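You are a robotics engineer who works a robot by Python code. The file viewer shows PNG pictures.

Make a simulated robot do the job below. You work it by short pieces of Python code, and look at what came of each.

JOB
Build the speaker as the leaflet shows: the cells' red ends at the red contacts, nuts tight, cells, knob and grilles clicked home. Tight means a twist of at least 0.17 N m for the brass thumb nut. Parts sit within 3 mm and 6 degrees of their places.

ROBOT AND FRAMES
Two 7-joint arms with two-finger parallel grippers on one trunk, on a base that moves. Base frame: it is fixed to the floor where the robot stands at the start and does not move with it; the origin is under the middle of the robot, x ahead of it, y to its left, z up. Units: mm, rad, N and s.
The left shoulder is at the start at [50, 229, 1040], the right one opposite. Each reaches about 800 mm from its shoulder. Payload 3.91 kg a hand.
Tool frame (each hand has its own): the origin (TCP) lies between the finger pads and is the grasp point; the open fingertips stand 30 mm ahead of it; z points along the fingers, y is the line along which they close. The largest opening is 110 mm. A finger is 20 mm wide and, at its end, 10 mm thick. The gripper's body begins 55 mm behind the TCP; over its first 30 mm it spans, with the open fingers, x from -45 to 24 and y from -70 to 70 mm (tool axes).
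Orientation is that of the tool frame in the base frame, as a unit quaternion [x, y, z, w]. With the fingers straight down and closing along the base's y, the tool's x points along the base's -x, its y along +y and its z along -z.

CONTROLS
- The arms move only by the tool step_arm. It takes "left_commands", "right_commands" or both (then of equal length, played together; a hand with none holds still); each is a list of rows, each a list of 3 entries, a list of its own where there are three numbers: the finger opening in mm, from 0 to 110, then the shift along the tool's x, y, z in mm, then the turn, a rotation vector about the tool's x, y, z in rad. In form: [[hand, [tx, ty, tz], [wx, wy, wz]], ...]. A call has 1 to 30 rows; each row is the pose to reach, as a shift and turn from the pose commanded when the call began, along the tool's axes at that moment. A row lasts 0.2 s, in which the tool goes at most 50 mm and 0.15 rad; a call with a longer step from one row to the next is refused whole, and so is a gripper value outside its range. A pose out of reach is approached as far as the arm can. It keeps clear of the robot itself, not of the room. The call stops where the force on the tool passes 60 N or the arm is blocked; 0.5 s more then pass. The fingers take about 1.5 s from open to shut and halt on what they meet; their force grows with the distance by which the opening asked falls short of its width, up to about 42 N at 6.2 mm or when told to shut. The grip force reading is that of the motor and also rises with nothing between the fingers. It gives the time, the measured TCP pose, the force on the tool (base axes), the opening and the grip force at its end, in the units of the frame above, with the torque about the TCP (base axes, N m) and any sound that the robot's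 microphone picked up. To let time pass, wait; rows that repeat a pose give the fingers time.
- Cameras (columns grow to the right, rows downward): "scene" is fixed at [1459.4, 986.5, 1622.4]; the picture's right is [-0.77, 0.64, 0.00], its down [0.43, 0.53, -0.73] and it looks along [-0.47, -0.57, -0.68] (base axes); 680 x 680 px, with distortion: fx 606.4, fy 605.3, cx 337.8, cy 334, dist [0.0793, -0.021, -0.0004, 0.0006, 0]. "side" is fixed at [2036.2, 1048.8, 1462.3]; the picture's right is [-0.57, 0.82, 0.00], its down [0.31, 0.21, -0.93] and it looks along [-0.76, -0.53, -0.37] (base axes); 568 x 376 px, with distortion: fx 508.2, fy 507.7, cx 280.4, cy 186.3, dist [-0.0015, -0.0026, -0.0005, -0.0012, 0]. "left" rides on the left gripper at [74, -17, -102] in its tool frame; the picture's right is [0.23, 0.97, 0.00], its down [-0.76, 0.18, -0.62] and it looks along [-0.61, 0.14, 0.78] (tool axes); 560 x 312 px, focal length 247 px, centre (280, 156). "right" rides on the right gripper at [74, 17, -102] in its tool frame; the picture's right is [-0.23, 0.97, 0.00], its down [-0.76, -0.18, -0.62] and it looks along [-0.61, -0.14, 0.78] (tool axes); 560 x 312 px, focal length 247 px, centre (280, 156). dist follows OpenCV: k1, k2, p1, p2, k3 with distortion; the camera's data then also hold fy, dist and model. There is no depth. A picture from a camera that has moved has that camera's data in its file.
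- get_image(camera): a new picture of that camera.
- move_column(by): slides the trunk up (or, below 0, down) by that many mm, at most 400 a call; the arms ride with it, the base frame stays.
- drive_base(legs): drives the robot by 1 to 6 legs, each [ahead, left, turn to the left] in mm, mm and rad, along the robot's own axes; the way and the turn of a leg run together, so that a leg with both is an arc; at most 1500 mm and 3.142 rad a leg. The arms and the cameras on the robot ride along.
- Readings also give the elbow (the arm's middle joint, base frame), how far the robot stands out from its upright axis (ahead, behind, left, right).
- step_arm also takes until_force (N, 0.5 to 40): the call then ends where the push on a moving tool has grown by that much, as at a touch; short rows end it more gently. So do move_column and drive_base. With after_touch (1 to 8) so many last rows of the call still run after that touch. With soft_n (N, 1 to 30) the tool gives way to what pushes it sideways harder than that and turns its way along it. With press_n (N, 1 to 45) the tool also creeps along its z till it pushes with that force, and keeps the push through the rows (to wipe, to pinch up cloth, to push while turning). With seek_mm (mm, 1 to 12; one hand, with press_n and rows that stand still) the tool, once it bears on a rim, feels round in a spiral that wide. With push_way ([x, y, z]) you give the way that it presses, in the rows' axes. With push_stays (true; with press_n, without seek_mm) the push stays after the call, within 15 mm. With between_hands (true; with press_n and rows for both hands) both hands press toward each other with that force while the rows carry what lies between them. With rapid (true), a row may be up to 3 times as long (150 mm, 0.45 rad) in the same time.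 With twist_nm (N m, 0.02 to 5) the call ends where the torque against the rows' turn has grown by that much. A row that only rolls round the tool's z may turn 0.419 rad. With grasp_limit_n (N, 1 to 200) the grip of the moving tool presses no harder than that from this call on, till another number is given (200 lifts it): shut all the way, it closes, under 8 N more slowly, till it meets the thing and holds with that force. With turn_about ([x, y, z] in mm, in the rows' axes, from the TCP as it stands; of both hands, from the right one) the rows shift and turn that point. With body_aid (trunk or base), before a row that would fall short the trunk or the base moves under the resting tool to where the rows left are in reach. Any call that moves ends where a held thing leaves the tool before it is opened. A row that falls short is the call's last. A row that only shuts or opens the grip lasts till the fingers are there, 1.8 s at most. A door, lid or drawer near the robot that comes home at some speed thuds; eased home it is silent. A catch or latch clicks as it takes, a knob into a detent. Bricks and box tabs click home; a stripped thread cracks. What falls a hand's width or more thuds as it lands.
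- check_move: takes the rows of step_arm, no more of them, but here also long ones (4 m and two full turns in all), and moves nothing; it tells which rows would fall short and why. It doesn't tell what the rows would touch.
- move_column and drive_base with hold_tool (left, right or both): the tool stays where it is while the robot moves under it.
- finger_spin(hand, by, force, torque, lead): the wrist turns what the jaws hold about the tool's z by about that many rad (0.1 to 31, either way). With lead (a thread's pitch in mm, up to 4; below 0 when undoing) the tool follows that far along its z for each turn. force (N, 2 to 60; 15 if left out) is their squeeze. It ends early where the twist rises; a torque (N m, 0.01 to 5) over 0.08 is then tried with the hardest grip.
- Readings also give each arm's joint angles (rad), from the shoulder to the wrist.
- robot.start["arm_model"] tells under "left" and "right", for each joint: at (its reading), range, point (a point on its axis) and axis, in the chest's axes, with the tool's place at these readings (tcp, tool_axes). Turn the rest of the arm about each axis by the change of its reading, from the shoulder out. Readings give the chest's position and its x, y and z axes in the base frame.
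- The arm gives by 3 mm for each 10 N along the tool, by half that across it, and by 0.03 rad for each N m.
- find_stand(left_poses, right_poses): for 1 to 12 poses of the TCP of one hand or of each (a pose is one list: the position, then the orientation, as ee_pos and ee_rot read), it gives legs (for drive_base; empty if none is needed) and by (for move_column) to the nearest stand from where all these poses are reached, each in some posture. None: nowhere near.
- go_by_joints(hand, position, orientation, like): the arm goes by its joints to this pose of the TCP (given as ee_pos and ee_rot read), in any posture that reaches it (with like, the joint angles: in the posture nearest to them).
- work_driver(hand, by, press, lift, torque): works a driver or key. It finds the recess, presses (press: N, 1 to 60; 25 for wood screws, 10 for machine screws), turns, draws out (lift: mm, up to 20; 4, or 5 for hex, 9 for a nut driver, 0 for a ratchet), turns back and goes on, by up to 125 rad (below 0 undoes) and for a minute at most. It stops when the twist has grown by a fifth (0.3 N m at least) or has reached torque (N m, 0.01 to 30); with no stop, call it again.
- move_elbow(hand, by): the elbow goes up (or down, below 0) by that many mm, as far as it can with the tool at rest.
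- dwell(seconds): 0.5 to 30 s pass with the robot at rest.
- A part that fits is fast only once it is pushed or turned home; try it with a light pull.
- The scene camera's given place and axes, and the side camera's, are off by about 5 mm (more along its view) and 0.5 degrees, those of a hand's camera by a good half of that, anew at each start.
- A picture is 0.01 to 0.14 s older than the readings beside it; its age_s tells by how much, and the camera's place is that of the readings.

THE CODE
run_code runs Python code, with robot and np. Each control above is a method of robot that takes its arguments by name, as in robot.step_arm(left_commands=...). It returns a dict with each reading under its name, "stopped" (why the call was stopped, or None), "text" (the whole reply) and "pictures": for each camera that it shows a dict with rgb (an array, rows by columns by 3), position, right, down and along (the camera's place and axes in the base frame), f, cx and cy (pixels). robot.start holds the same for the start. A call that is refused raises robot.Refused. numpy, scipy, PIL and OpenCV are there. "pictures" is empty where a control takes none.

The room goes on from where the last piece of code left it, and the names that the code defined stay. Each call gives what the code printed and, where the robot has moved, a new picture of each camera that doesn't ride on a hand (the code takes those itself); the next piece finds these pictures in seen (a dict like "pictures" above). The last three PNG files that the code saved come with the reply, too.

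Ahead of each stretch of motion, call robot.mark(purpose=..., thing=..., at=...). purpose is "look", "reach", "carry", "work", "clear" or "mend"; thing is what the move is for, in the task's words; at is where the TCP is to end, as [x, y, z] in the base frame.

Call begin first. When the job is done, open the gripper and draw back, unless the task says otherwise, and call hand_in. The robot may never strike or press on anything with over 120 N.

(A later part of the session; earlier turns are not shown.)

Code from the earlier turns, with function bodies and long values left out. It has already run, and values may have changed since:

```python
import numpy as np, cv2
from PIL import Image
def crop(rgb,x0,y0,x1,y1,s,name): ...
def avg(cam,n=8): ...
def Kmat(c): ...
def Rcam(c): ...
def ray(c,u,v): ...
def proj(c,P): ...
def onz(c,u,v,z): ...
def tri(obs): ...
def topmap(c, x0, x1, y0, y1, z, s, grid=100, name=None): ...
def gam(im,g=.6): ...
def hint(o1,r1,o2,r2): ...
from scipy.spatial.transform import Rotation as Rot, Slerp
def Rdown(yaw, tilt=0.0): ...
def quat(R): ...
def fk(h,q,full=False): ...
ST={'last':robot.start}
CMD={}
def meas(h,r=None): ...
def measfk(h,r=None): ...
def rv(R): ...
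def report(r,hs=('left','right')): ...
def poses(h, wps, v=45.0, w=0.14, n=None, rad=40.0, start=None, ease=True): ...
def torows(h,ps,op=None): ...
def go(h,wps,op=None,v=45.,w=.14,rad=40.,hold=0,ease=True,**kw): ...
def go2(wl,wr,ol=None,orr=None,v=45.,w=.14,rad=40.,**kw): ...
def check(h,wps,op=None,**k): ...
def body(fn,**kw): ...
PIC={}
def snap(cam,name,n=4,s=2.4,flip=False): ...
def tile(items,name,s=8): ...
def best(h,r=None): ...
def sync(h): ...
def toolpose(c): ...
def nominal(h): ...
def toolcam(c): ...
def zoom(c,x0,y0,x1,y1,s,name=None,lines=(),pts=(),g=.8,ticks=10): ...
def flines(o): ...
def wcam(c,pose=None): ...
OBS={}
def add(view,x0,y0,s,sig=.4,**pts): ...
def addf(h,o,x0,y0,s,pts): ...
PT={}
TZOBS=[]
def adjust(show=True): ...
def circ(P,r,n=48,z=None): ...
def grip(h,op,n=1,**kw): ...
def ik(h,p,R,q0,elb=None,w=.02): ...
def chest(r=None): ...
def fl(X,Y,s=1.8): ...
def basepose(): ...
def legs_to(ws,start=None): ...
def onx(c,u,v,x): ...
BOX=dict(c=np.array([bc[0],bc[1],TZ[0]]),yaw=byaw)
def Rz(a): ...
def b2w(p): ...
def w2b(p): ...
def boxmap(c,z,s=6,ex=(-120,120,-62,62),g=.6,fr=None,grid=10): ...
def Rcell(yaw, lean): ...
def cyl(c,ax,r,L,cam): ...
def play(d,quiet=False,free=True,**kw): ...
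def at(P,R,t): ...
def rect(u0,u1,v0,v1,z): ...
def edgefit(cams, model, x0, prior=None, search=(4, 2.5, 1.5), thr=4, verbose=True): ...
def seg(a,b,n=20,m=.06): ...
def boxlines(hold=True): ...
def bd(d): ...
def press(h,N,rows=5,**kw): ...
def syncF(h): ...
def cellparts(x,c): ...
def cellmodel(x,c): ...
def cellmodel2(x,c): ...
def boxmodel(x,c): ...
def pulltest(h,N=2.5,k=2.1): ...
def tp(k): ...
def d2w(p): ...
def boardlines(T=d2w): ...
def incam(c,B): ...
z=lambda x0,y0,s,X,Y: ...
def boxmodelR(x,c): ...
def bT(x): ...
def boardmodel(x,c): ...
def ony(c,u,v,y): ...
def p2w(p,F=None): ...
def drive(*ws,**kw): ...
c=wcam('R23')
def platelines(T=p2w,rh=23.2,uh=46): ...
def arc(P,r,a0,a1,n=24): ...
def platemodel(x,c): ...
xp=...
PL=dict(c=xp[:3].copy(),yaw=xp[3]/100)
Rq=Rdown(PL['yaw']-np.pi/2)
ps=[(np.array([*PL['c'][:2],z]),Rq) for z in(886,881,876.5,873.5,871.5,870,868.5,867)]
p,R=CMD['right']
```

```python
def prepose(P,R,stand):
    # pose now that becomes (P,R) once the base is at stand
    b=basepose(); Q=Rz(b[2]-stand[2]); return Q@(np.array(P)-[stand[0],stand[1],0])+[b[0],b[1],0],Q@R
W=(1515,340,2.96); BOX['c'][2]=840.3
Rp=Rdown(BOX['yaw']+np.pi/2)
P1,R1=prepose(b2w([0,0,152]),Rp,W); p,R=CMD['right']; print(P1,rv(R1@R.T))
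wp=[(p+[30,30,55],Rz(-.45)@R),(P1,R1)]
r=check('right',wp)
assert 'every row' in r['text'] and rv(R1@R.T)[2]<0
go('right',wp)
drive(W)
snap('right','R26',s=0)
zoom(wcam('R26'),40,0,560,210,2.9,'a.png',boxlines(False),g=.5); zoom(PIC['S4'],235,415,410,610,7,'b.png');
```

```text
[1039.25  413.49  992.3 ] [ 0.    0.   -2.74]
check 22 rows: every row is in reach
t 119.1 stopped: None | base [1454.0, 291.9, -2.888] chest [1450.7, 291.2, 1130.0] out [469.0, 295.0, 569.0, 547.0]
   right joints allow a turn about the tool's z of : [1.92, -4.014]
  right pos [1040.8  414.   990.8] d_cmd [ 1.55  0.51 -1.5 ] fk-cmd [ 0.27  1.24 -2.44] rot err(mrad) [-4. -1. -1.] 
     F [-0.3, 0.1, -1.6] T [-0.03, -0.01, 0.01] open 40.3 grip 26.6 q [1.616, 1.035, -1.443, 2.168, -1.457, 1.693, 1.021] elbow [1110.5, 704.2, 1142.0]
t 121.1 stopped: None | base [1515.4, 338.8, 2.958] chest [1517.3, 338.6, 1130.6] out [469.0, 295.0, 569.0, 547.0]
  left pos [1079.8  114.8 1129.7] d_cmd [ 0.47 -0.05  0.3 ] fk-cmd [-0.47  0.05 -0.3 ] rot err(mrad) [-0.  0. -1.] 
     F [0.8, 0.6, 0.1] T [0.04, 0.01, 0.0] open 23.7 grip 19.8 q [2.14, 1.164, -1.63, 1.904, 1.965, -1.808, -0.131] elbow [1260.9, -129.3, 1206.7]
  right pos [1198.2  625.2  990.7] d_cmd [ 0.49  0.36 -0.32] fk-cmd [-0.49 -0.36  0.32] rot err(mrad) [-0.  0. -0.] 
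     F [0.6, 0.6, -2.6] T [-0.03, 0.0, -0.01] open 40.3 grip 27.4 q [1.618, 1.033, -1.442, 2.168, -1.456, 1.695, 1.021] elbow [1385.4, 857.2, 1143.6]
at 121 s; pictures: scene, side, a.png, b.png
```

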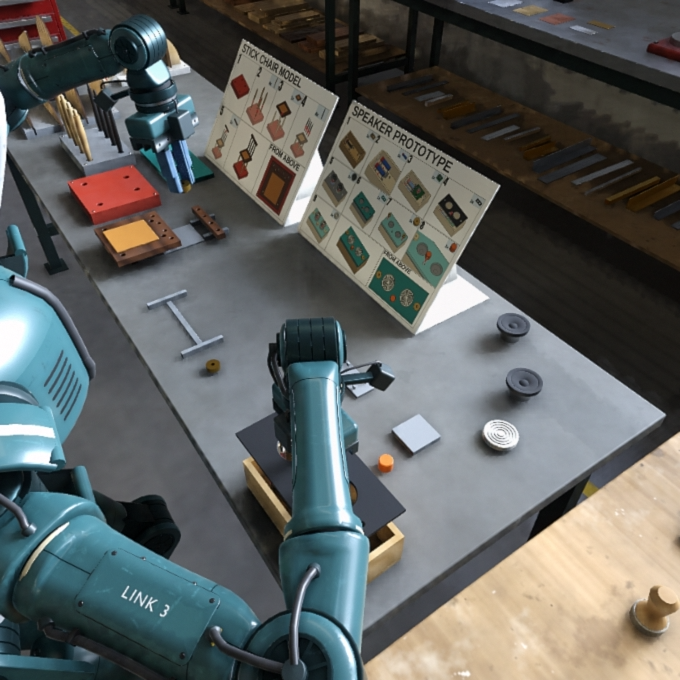

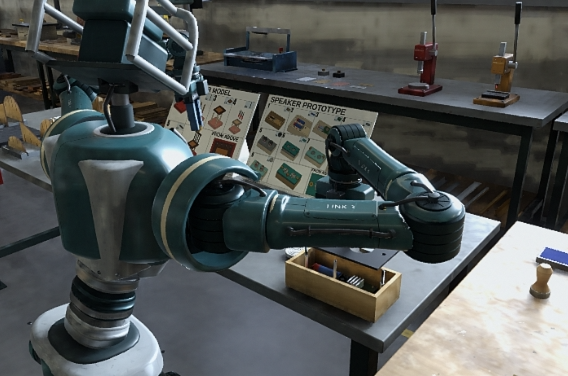

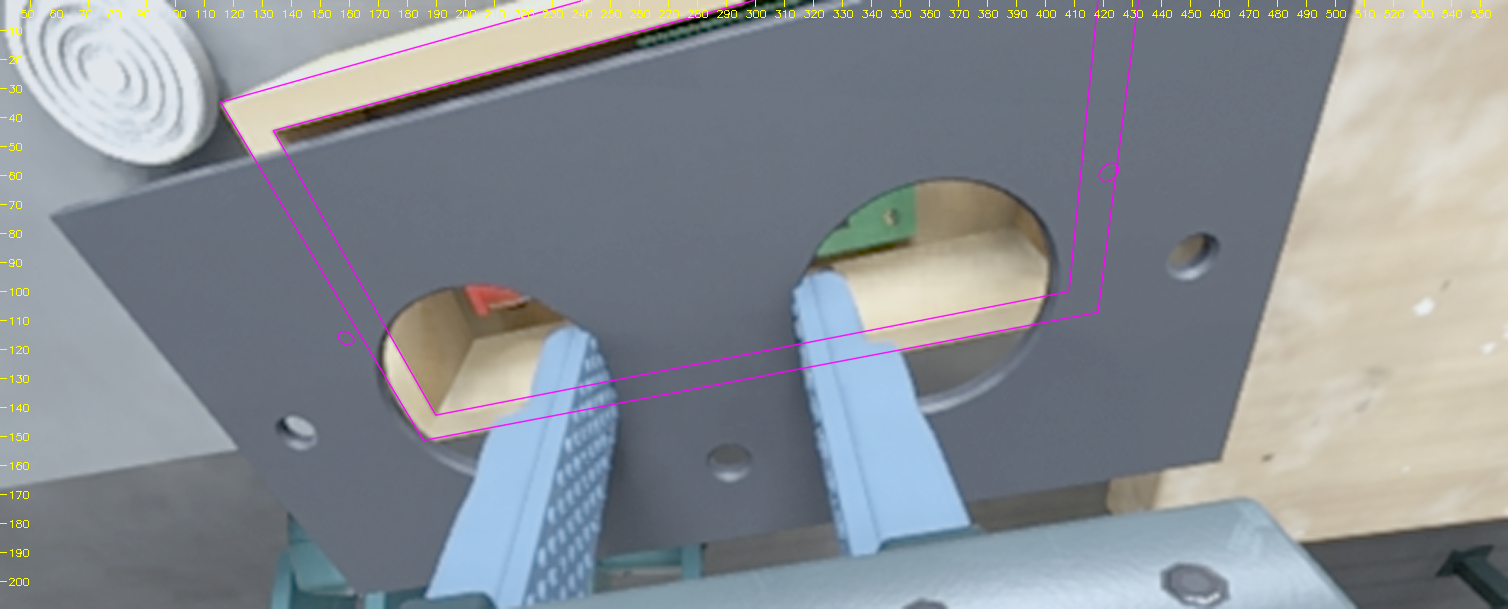

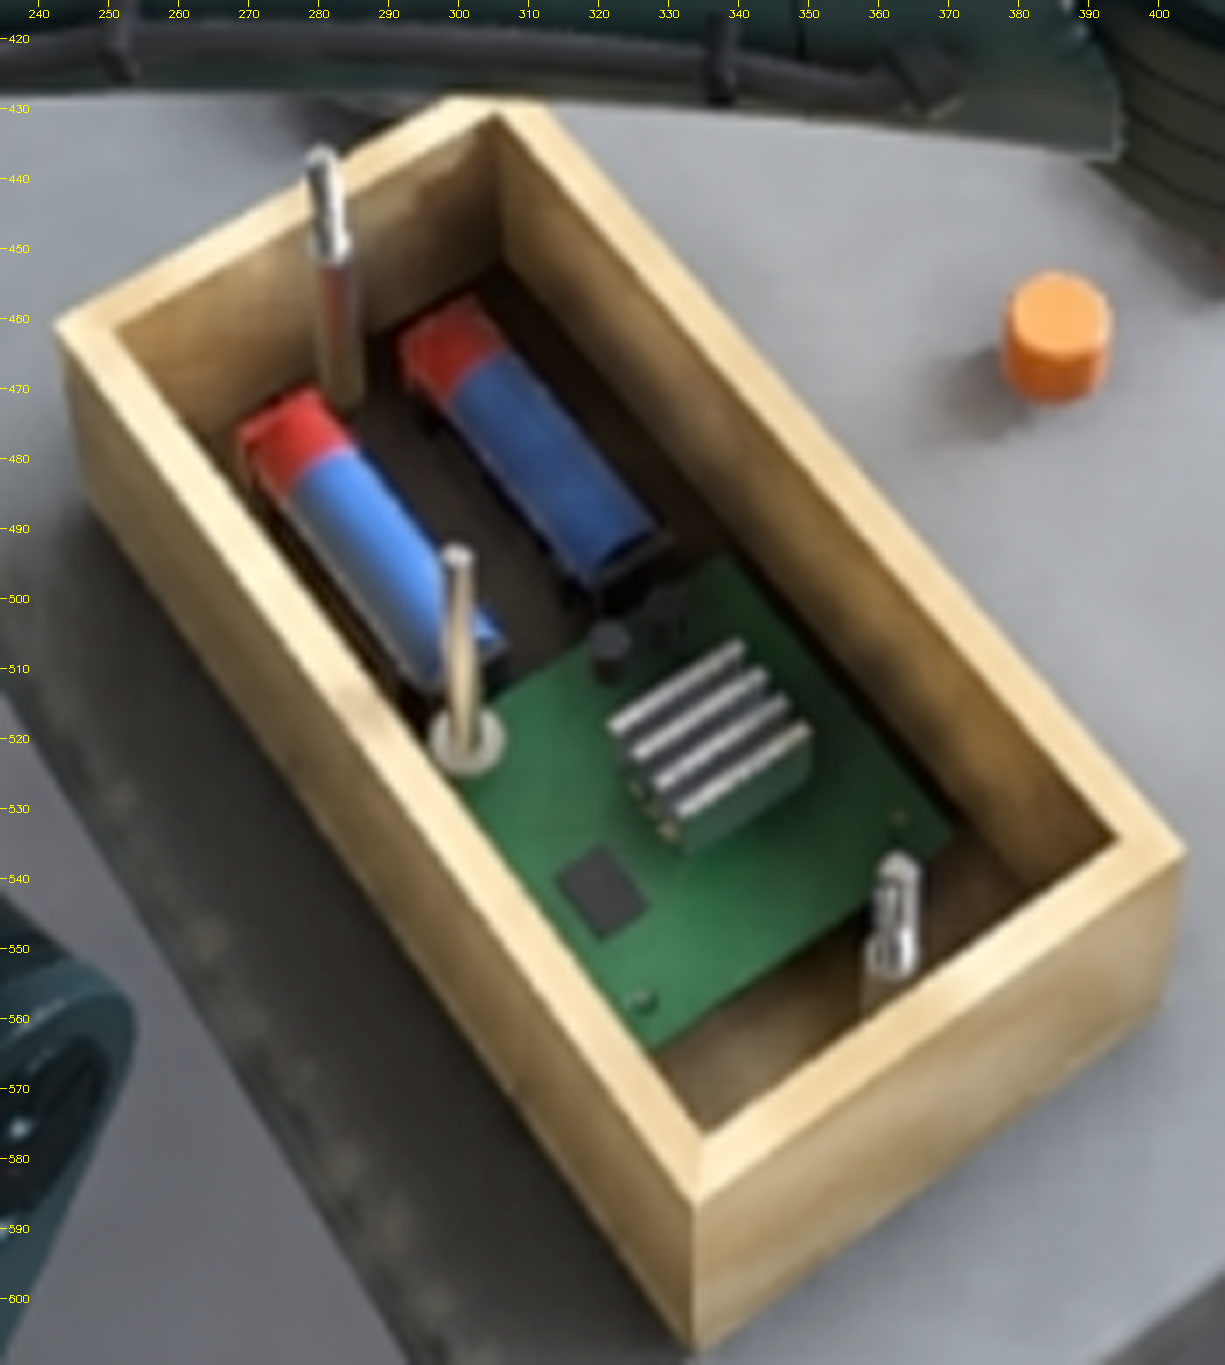

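```python
add('R21',130,0,4.4,s1B=(1429,159),s2B=(325,420),shB=(808,119),iblB=(1347,355),ifrB=(218,126),ibrB=(412,554),oblB=(1386,385),ofrB=(148,91),pinB=(498,118))
add('S4',235,415,7,s1B=(321,155),s2B=(898,863),shB=(457,553),iblB=(497,110),iflB=(113,326),ifrB=(703,1138),ibrB=(1120,838),ofrB=(695,1200),oflB=(53,322),pinB=(642,996))
add('R26',40,0,2.9,iblB=(273,131),iflB=(436,414),oblB=(218,102),oflB=(426,442),pinB=(891,218),gr1=(110,70))
add('R20',60,0,3,iblB=(1441,496),ifrB=(86,263),pinB=(463,213))
add('R23',80,0,3.4,ph2=(255,444),ph1=(1189,243),ph3=(714,470)); add('R22',0,0,2.6,sig=.6,ph2=(1160,341),ph3=(1305,399),gr2=(264,361),cr1=(1096,182),cr2=(1058,263)); add('R12',0,0,2.4,gr1=(319,380))
adjust(show=[k for k in OBS if k.endswith('B')]+['gr1','gr2','knob','nutA','cap2'])
for k in OBS:
    if k.endswith('B') and k!='nutB': print(k,w2b(PT[k]))
def pT(x): return lambda P:(np.array(P,float)@np.array([[0,-1,0],[-1,0,0],[0,0,-1.]]).T)@Rot.from_rotvec(x[3:6]/100).as_matrix().T+x[:3]
def platemodelT(x,c):
    T=pT(x); uh,rh,us,rs=45,x[6],x[7],x[8]
    return [T(l) for l in [arc([uh,0,0],rh,225,400),arc([-uh,0,0],rh,125,320),circ([us,0,0],rs,12),circ([-us,0,0],rs,12),circ([0,30,0],rs,12),seg([110,-55,0],[110,50,0]),seg([-110,-35,0],[-110,55,0]),seg([-15,55,0],[30,55,0],8),seg([-55,55,0],[-110,55,0],8)]]
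tc=toolcam(PIC['R26']); xt=edgefit([tc],platemodelT,[1,0,26,0,0,0,25,94,4.6],prior=[9,9,.2,.3,.3,5,2,1,1],search=(2.5,1.5,1))
zoom(tc,40,0,560,210,2.9,'a.png',platemodelT(xt,tc),g=.6);
p,R=best('right')
for q in([94,0,0],[-94,0,0],[0,30,0]): print(w2b(p+R@pT(xt)(q)))
```

```text
cost 59.14962544368208 table z 839.8348083590337 0.4384813167953767 pad 1.009243623299688
[[-0.42 -0.01  1.45 -0.95  1.15 -0.13]
 [ 0.67  0.57  0.23 -2.74  1.6  -0.48]
 [ 0.38 -0.31 -0.57 -0.89  0.15  0.33]
 [ 0.06  0.23  0.03  0.29  0.34  0.29]]
L1 rms 0.27 []
R0 rms 0.22 []
SC rms 0.21 []
SD rms 0.38 []
L2 rms 0.46 []
L0 rms 0.19 []
R5 rms 0.46 []
L9 rms 0.16 []
R22 rms 0.24 []
R23 rms 0.09 []
R7 rms 0.16 []
R26 rms 0.25 []
R12 rms 0.08 []
R16 rms 0.25 []
R21 rms 0.11 []
S4 rms 0.20 []
R20 rms 0.18 []
nutB [674.33 508.5  852.6 ] [0.38 0.48 0.73]
nutA [1157.56  277.48  852.94] [0.58 0.67 0.85]
cap2 [785.76 655.   866.59] [0.74 0.62 0.84]
gr2 [885.59 693.14 850.73] [0.75 0.56 0.82]
gr1 [1115.95  458.87  850.41] [0.4  0.46 0.65]
knob [1060.71  617.45  854.07] [0.52 0.47 0.84]
s1B [1185.61  527.24  922.25] [2.89 4.04 7.08]
s2B [1199.34  718.61  927.93] [0.55 0.5  1.05]
shB [1223.11  622.76  931.51] [0.58 0.47 1.68]
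iblB [1141.23  526.12  899.3 ] [0.39 0.56 0.79]
ifrB [1246.15  723.48  897.64] [0.4  0.51 0.83]
ibrB [1153.11  729.16  898.24] [0.66 0.5  1.14]
oblB [1131.36  517.15  898.48] [0.41 0.71 1.05]
ofrB [1254.88  731.46  899.71] [0.44 0.51 1.  ]
pinB [1226.8   681.92  860.16] [0.36 0.4  0.9 ]
iflB [1233.5   520.49  898.91] [0.51 0.76 1.11]
oflB [1242.48  512.03  899.98] [0.51 0.76 1.06]
s1B [-97.67   1.88  81.95]
s2B [94.18  0.15 87.63]
shB [  0.02 -29.57  91.21]
iblB [-101.56   46.1    59.  ]
ifrB [101.97 -46.27  57.34]
ibrB [101.82  46.95  57.94]
oblB [-111.14   55.39   58.18]
ofrB [110.48 -54.48  59.41]
pinB [ 59.29 -29.55  19.86]
iflB [-101.41  -46.34   58.61]
oflB [-109.29  -55.83   59.68]
edgefit [ 0.01  0.49 26.17  0.12  0.05  0.18 25.19 94.09  4.61] n [114] med 0.15
[-93.05  -3.94 124.83]
[ 94.94  -4.12 124.28]
[  0.92 -34.03 124.48]
at 121 s; pictures: a.png
```

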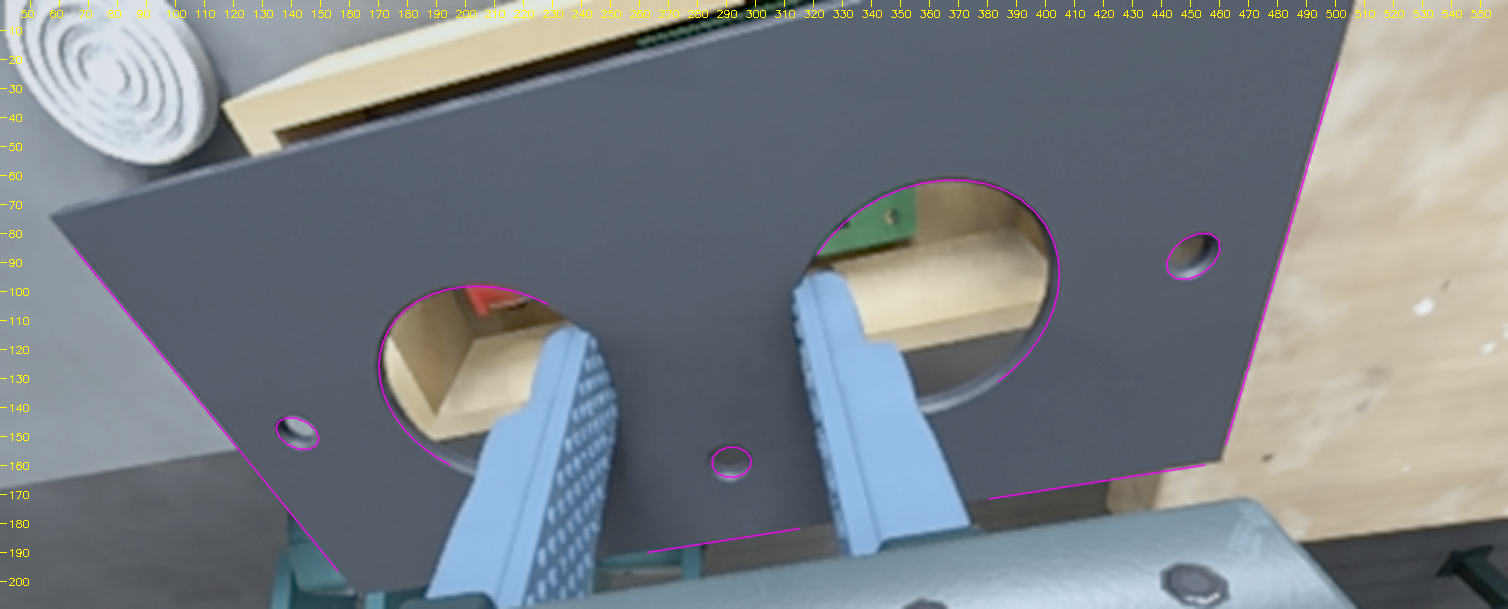

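```python
pc=xt[:3]; Rp=Rdown(BOX['yaw']+np.pi/2+.001)
go('right',[at(b2w([0,0.2,100]),Rp,pc)],v=10)
p,R=best('right'); e=w2b(p+R@pc); print(e)
for q in([94,0,0],[-94,0,0],[0,30,0]): print(w2b(p+R@pT(xt)(q)))
cm=w2b(CMD['right'][0]+CMD['right'][1]@pc); d=np.array([0,.2,0])-(e+cm)/2; d[2]=0; p0=CMD['right'][0]+bd(d)
ps=[(p0+[0,0,z-e[2]],Rp) for z in(97,94,91,88,84,79,74,69,65.5,63,61,59.5,58)]
r=play({'right':(ps,None)},until_force=3)
p,R=best('right'); print(w2b(p+R@pc))
snap('right','R27',s=0); zoom(wcam('R27'),40,0,560,210,2.9,'a.png',g=.6);
```

```text
t 122.1 stopped: None | base [1515.6, 338.9, 2.958] chest [1517.4, 338.5, 1130.6] out [473.0, 295.0, 569.0, 545.0]
   right joints allow a turn about the tool's z of : [1.92, -4.014]
  right pos [1195.7  624.   965.8] d_cmd [ 2.32 -0.12 -0.67] fk-cmd [-0.14  0.16 -0.27] rot err(mrad) [-2.  0. -0.] 
     F [0.6, -0.5, -1.8] T [-0.01, -0.03, -0.02] open 40.3 grip 27.2 q [1.564, 1.03, -1.471, 2.164, -1.522, 1.648, 1.014] elbow [1379.9, 857.8, 1130.8]
[ 0.04 -0.86 99.53]
[-93.96  -0.71  99.83]
[94.04 -1.01 99.24]
[ -0.01 -30.86  99.49]
t 125.1 stopped: stopped in row 12 (right hand): the force on the tool changed by as much as was asked; the commanded pose now lies on the row's line, as far along as the tool got | base [1515.6, 338.9, 2.958] chest [1517.5, 338.5, 1130.6] out [473.0, 295.0, 569.0, 545.0]
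   right joints allow a turn about the tool's z of : [1.92, -4.014]
   stopped in row 12 (right hand) : the force on the tool changed by as much as was asked; the commanded pose now lies on the row's line, as far along as the tool got
  right pos [1193.   623.9  930.2] d_cmd [-0.25 -0.26  5.59] fk-cmd [-1.31  0.09  5.68] rot err(mrad) [-4.  2. -0.] 
     F [-0.8, 0.8, -0.2] T [0.01, -0.08, -0.04] open 40.5 grip 26.8 q [1.487, 1.031, -1.511, 2.162, -1.613, 1.58, 1.009] elbow [1386.7, 856.1, 1117.9]
[-0.21  1.16 63.77]
at 125 s; pictures: scene, side, a.png
```

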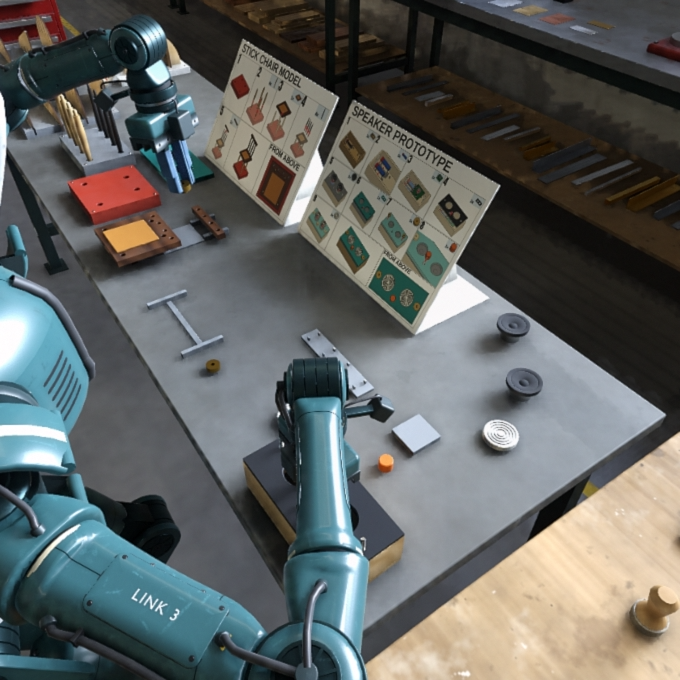

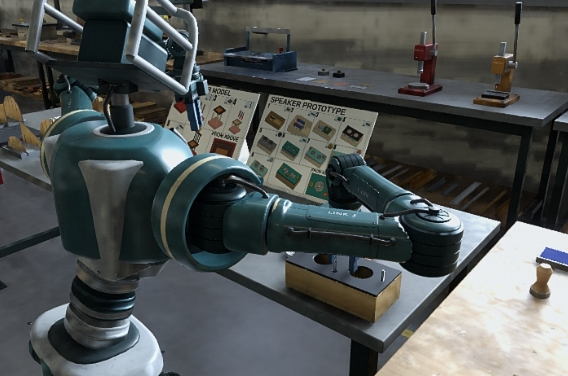

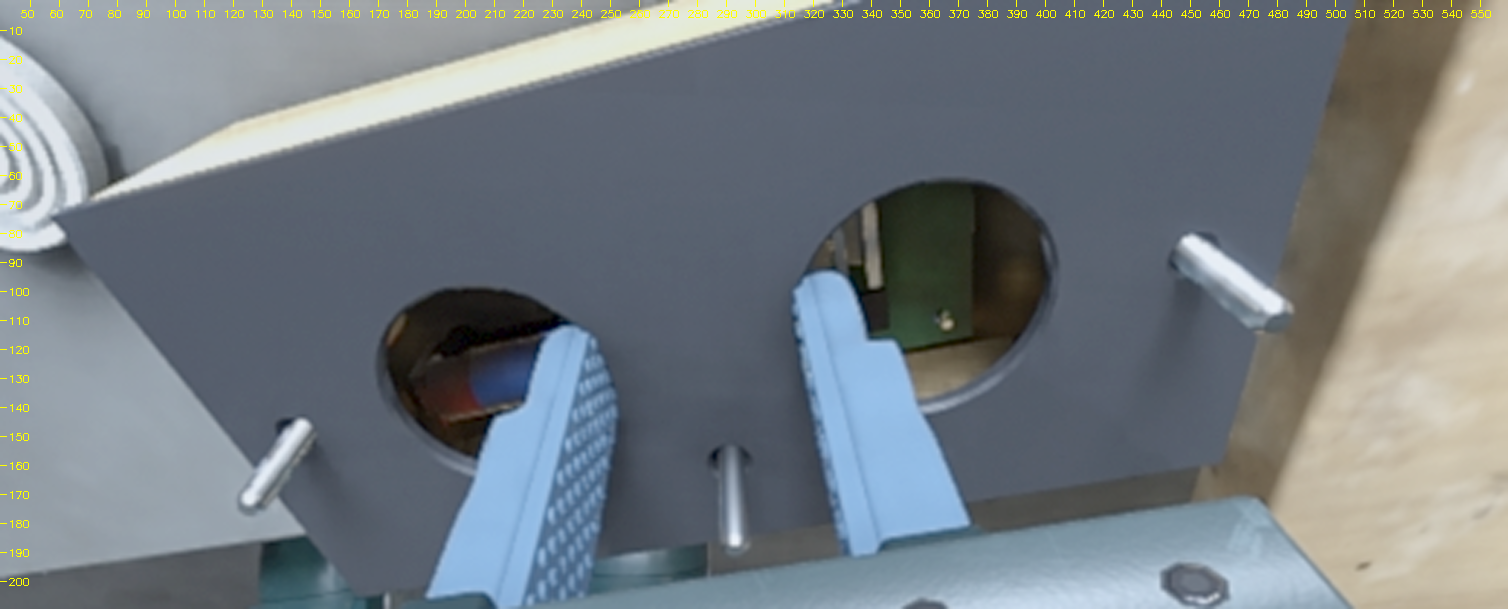

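```python
p,R=CMD['right']
robot.mark(purpose='clear',thing='black plate',at=list(p+[-60,0,75]))
grip('right',52)
go('right',[(p+[0,0,45],None),(p+[-70,0,70],None)],op=[56,62]+[74]*30,rad=22)
snap('right','R28',s=0)
drv1=np.array([687,554.5,873.])
robot.mark(purpose='reach',thing='first driver',at=[687,554.5,897])
drive((1385,335,3.5))
snap('right','R29',s=2.4); snap('scene','S5',s=0); snap('side','D5',s=0)
Rd=Rdown(np.pi)
check('right',[(drv1+[0,0,110],Rd),(drv1+[0,0,22],Rd)])
def drvlines(P,r=28,t=5): return [circ(P,r),circ(P-[0,0,t],r),circ([P[0],P[1],840],17)]
a=zoom(wcam('L2'),240,0,430,140,5,None,drvlines(drv1)); b=zoom(wcam('D1'),380,180,430,215,20,None,drvlines(drv1)); Image.fromarray(np.hstack([a,b])).save('a.png')
zoom(wcam('S5'),485,300,545,350,14,'b.png',drvlines(drv1));
```

```text
t 125.6 stopped: None | base [1515.6, 338.9, 2.958] chest [1517.5, 338.5, 1130.6] out [474.0, 295.0, 569.0, 543.0]
   left_mean force : [0.1, -0.1, -0.51]
   right_mean force : [0.63, 0.11, 0.08]
   right joints allow a turn about the tool's z of : [1.92, -4.014]
  right pos [1192.8  623.6  930.2] d_cmd [ 0.33 -0.47 -0.04] fk-cmd [ 0.04 -0.12 -0.55] rot err(mrad) [ 6. -6.  1.] 
     F [-0.8, -0.4, 0.0] T [-0.04, -0.02, -0.01] open 52.3 grip 0.2 q [1.487, 1.025, -1.513, 2.159, -1.611, 1.588, 1.011] elbow [1380.6, 853.7, 1117.0]
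t 127.0 stopped: None | base [1515.6, 338.9, 2.958] chest [1517.4, 338.5, 1130.6] out [545.0, 295.0, 569.0, 513.0]
   right joints allow a turn about the tool's z of : [2.094, -3.84]
  right pos [1121.   624.6 1001.6] d_cmd [-1.47  0.53  1.36] fk-cmd [-2.26  0.14  0.47] rot err(mrad) [  8. -10.   1.] 
     F [-0.1, 0.0, 0.3] T [-0.03, 0.0, 0.0] open 74.3 grip 0.0 q [1.607, 0.845, -1.424, 1.85, -1.496, 1.737, 0.89] elbow [1335.5, 828.0, 1141.0]
t 133.1 stopped: stopped in leg 1: the robot was blocked (the scanner: something stands in the base's way); the commanded pose is now the measured one | base [1412.3, 339.9, -2.901] chest [1412.8, 342.3, 1131.2] out [545.0, 295.0, 569.0, 513.0]
   stops so far : 1
   stopped in leg 1 : the robot was blocked (the scanner: something stands in the base's way); the commanded pose is now the measured one
  left pos [1105.5  -41.5 1128.5] d_cmd [ 0.44 -0.   -0.56] fk-cmd [-0.44  0.    0.56] rot err(mrad) [ 0. -0.  1.] 
     F [0.3, -0.2, 0.1] T [0.0, -0.03, 0.01] open 23.7 grip 20.4 q [2.14, 1.164, -1.63, 1.904, 1.965, -1.808, -0.131] elbow [1370.1, -189.6, 1209.9]
  right pos [ 934.8  440.  1000.9] d_cmd [ 0.68  0.12 -0.21] fk-cmd [-0.68 -0.12  0.21] rot err(mrad) [ 1. -0. -0.] 
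     F [0.4, -0.2, 0.4] T [0.02, 0.02, 0.0] open 74.3 grip 0.1 q [1.607, 0.846, -1.424, 1.852, -1.497, 1.735, 0.89] elbow [1045.0, 711.9, 1141.9]
check 10 rows: right hand would fall short: row 7, 8, 9, 10 (row 7: the arm is stretched; short by 5.0 mm and 0.0 rad; no clear posture reaches the last pose from here; it does with the base 100.0 mm ahead and 0.0 to the left; it does with the tool turned by [-0.367, 0.367, 0.0] rad about the base axes; with body_aid the robot looks for a place from which the rows are in reach)
at 133 s; pictures: scene, side, R29.png, a.png, b.png
```

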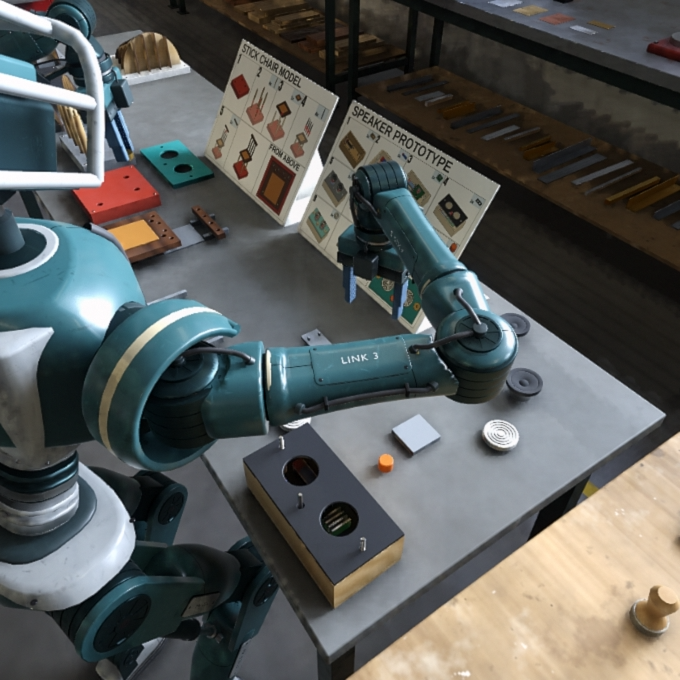

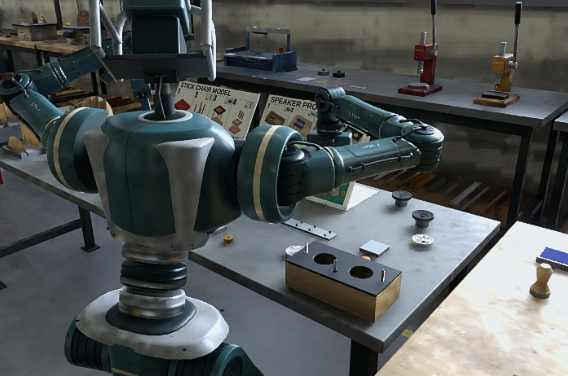

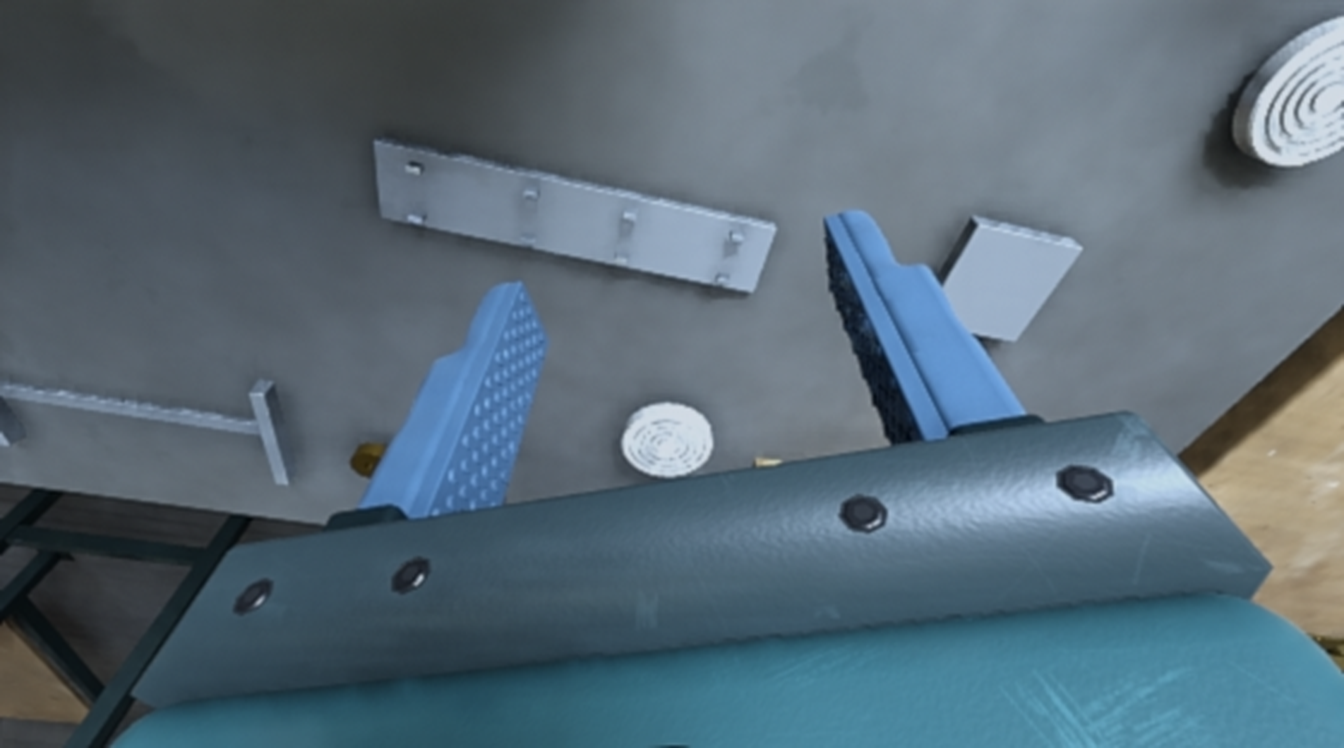

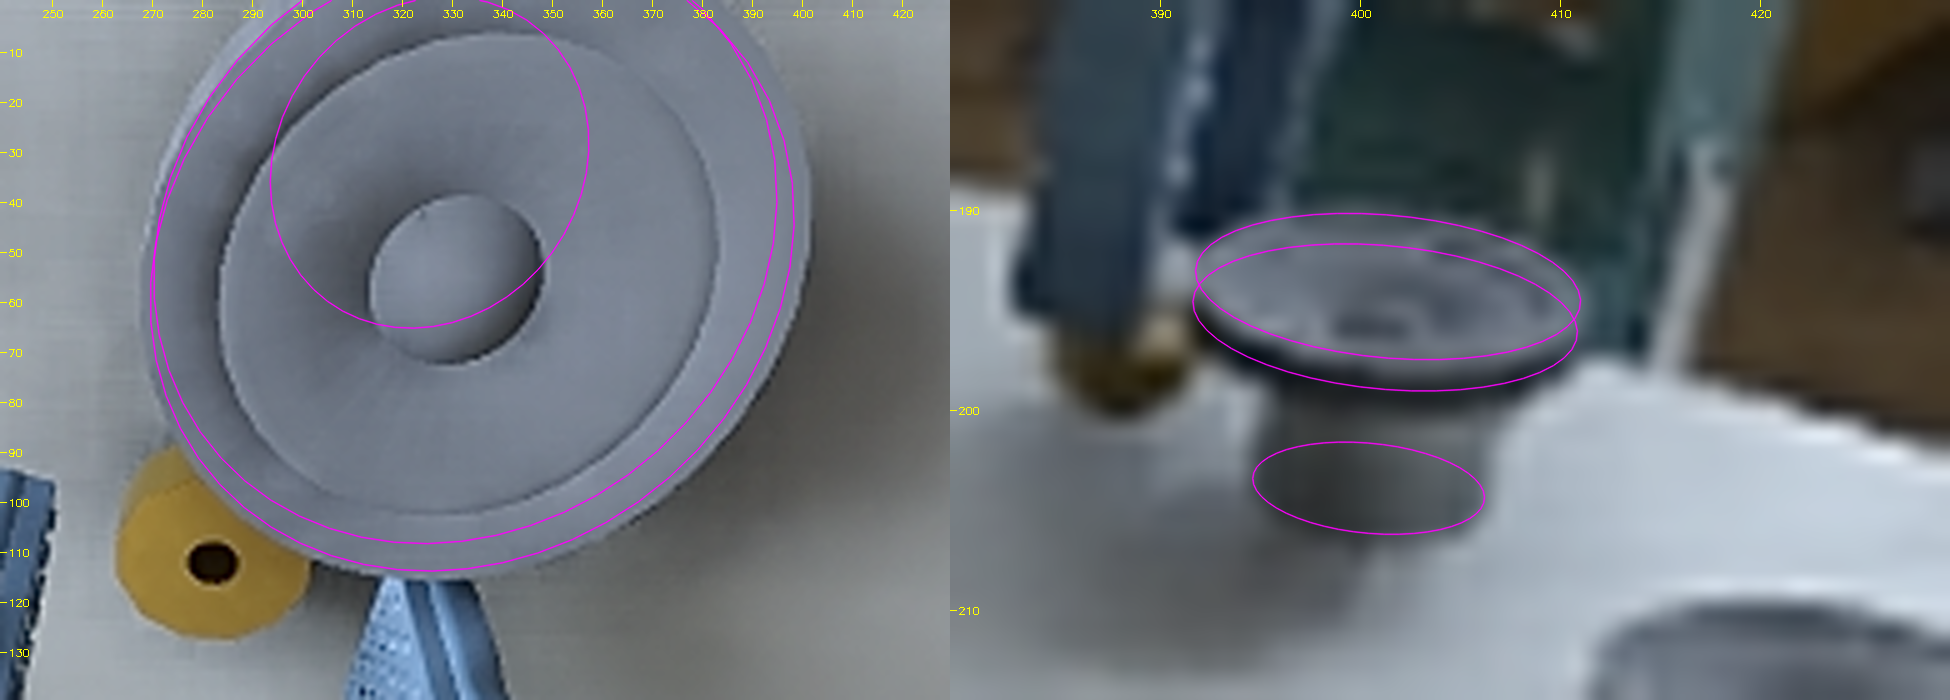

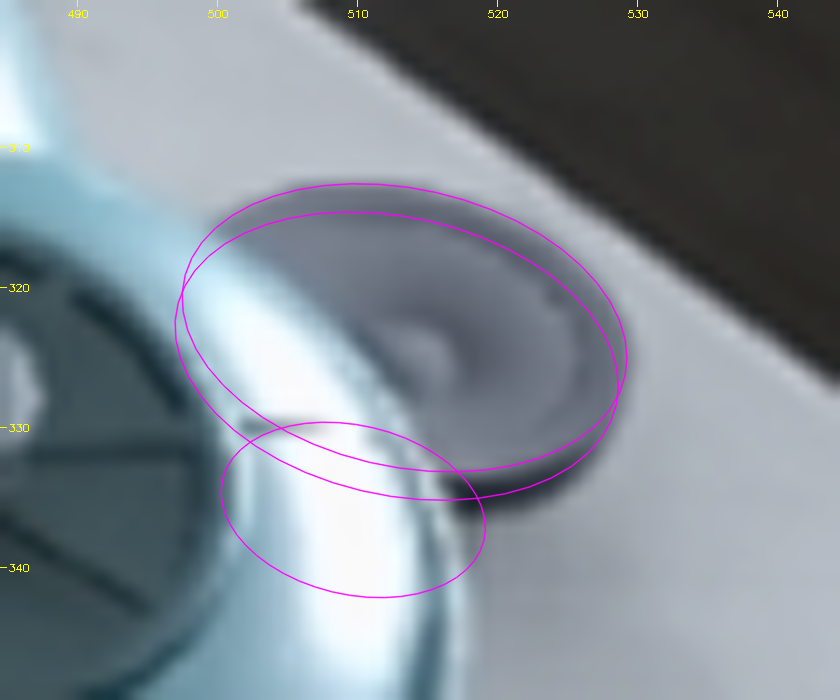

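```python
def drvmodel(x,c):
    P=x[:3]; r,t=x[3:5]; d=np.array(c['position'])-P; a=np.degrees(np.arctan2(d[1],d[0]))
    return [arc(P,r,a+95,a+265,24),arc(P-[0,0,t],r,a-75,a+75,20)]
xd=edgefit([wcam('L2'),wcam('S1'),wcam('D1')],drvmodel,[687,554.5,872,29,6],prior=[9,9,9,9,2],search=(2,1.5,1))
xe=edgefit([wcam('R22'),wcam('S1'),wcam('D1'),wcam('L6')],drvmodel,[785.8,655,872,29,6],prior=[9,9,9,9,2],search=(2,1.5,1))
drv1=xd[:3].copy(); drv2=xe[:3].copy()
Rd=Rdown(np.pi,np.radians(9)); tipT=np.array([0,0,30.])
wp=[at(drv1+[25,0,75],Rd,tipT),at(drv1+[0,0,16],Rd,tipT)]
r=check('right',wp+[at(drv1+[0,0,-5],Rd,tipT)]); assert 'every row' in r['text']
go('right',wp,op=76,hold=1)
snap('right','R30',s=0); c=wcam('R30')
zoom(c,180,20,400,190,6,'a.png',drvlines(drv1,xd[3],xd[4]));
```

```text
edgefit [687.31 554.34 872.44  29.35   6.85] n [31, 41, 40] med 0.13
edgefit [786.01 655.87 872.8   28.97   7.48] n [41, 42, 43, 41] med 0.22
check 9 rows: every row is in reach
t 135.4 stopped: None | base [1412.3, 339.9, -2.901] chest [1412.8, 342.3, 1131.2] out [726.0, 295.0, 569.0, 439.0]
   right joints allow a turn about the tool's z of : [2.618, -3.316]
   stops so far : 1
  right pos [691.2 556.4 915.8] d_cmd [-0.81  2.06 -2.27] fk-cmd [-0.88  3.13 -1.43] rot err(mrad) [ 6.  3. -0.] 
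     F [-0.5, 0.1, 0.5] T [-0.01, 0.01, -0.01] open 74.3 grip 0.0 q [1.484, 0.569, -1.45, 0.665, -1.73, 1.41, 0.337] elbow [1012.9, 636.7, 1109.3]
at 135 s; pictures: scene, side, a.png
```

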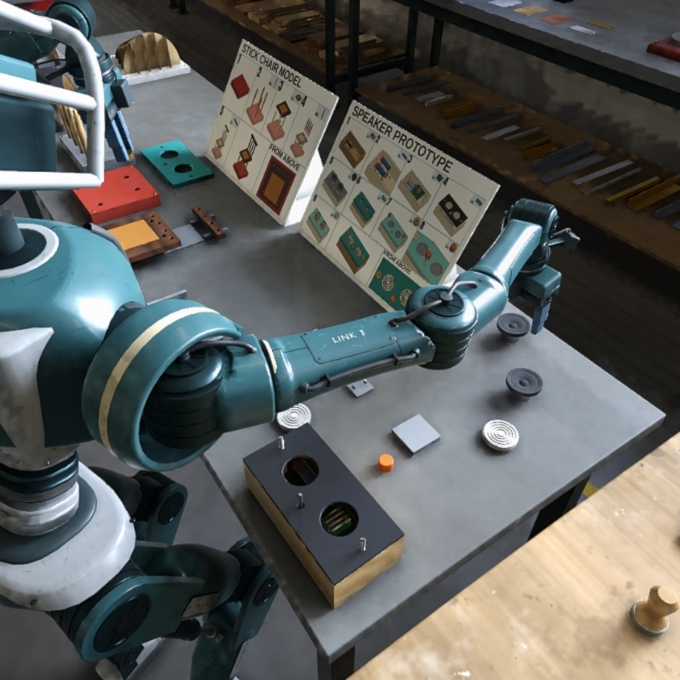

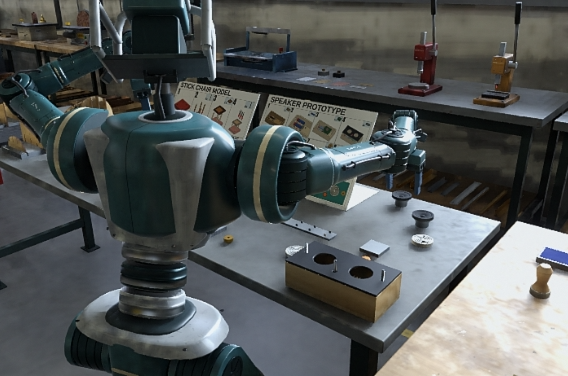

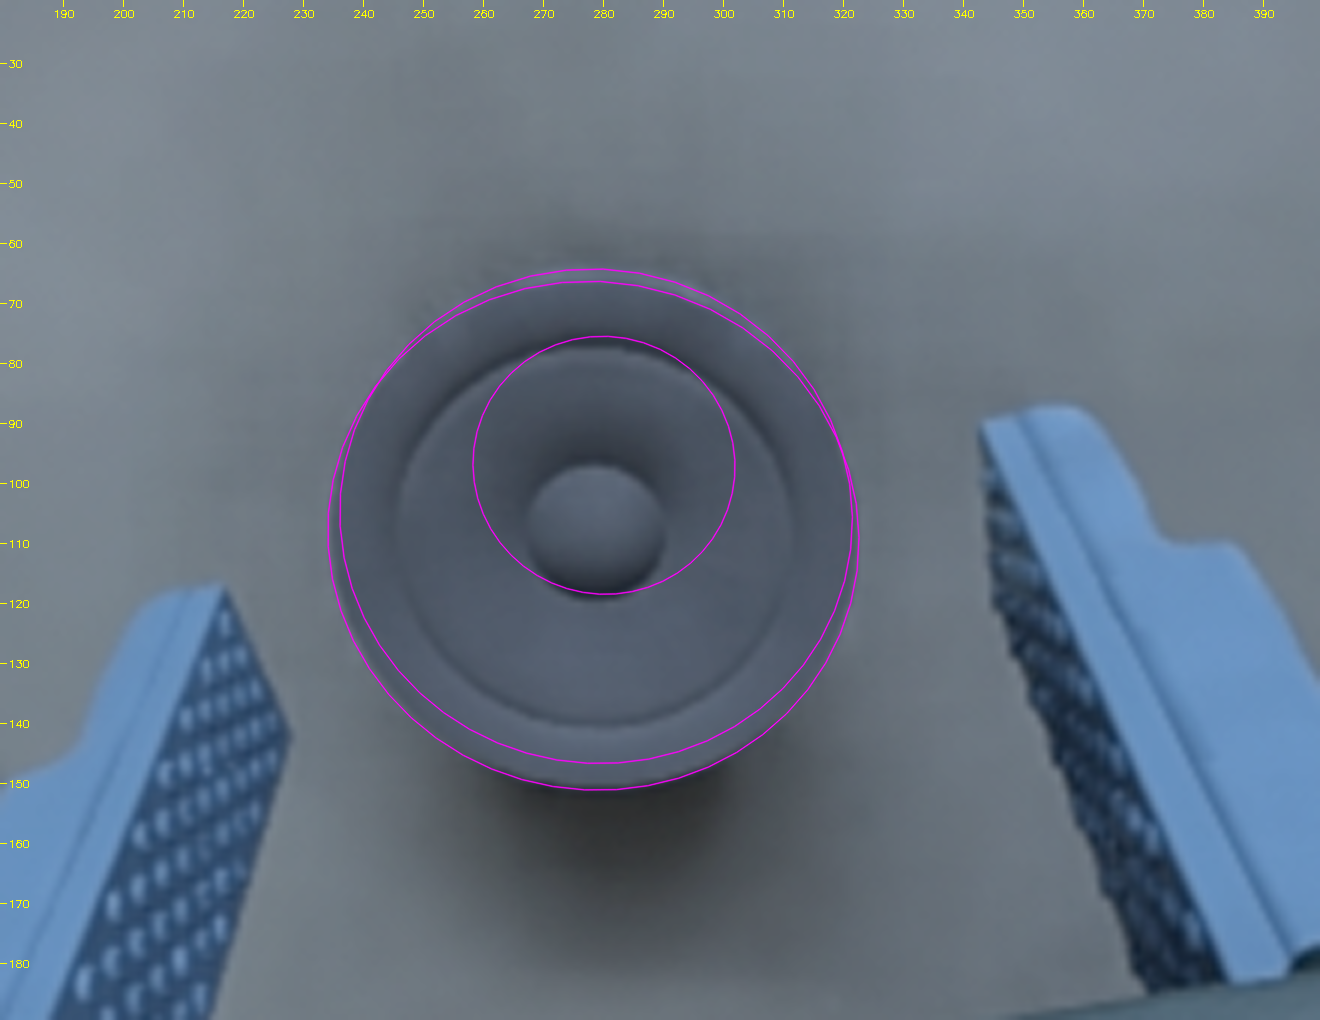

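```python
go('right',[at(drv1+[0,0,-5],Rd,tipT)],op=68,v=10,hold=1)
p,R=best('right'); print('tip - top',p+R@tipT-drv1)
if (p+R@tipT-drv1)[2]<-3.3:
    grip('right',0,grasp_limit_n=20)
    p,R=best('right'); print('tip - top',p+R@tipT-drv1)
snap('right','R31',s=0); c=wcam('R31')
zoom(c,180,20,400,190,6,'a.png',drvlines(drv1,xd[3],xd[4]));
```

```text
t 136.5 stopped: None | base [1412.3, 339.9, -2.901] chest [1412.8, 342.4, 1131.2] out [726.0, 295.0, 569.0, 437.0]
   right joints allow a turn about the tool's z of : [2.618, -3.316]
   stops so far : 1
  right pos [692.3 554.5 896.8] d_cmd [ 0.29  0.16 -0.27] fk-cmd [-0.27  0.06  0.79] rot err(mrad) [ 6.  3. -0.] 
     F [-0.3, 0.4, -0.1] T [-0.02, -0.04, -0.01] open 68.3 grip 0.1 q [1.452, 0.562, -1.452, 0.661, -1.731, 1.375, 0.342] elbow [1010.9, 631.3, 1100.1]
tip - top [-0.08  0.23 -4.73]
t 137.8 stopped: None | base [1412.3, 339.9, -2.901] chest [1412.9, 342.3, 1131.2] out [727.0, 295.0, 569.0, 436.0]
   left_mean force : [0.21, 0.01, -0.35]
   right_mean force : [-0.01, 0.1, -0.35]
   right joints allow a turn about the tool's z of : [2.618, -3.316]
   stops so far : 1
  right pos [692.4 555.  896.8] d_cmd [ 0.39  0.59 -0.45] fk-cmd [0.26 0.97 0.52] rot err(mrad) [-3. -7.  1.] 
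     F [0.4, -0.1, 0.3] T [-0.03, -0.01, -0.01] open 57.0 grip 20.2 q [1.452, 0.559, -1.449, 0.649, -1.726, 1.381, 0.332] elbow [1009.0, 634.6, 1100.7]
tip - top [ 0.47  0.83 -4.81]
at 138 s; pictures: scene, side, a.png
```

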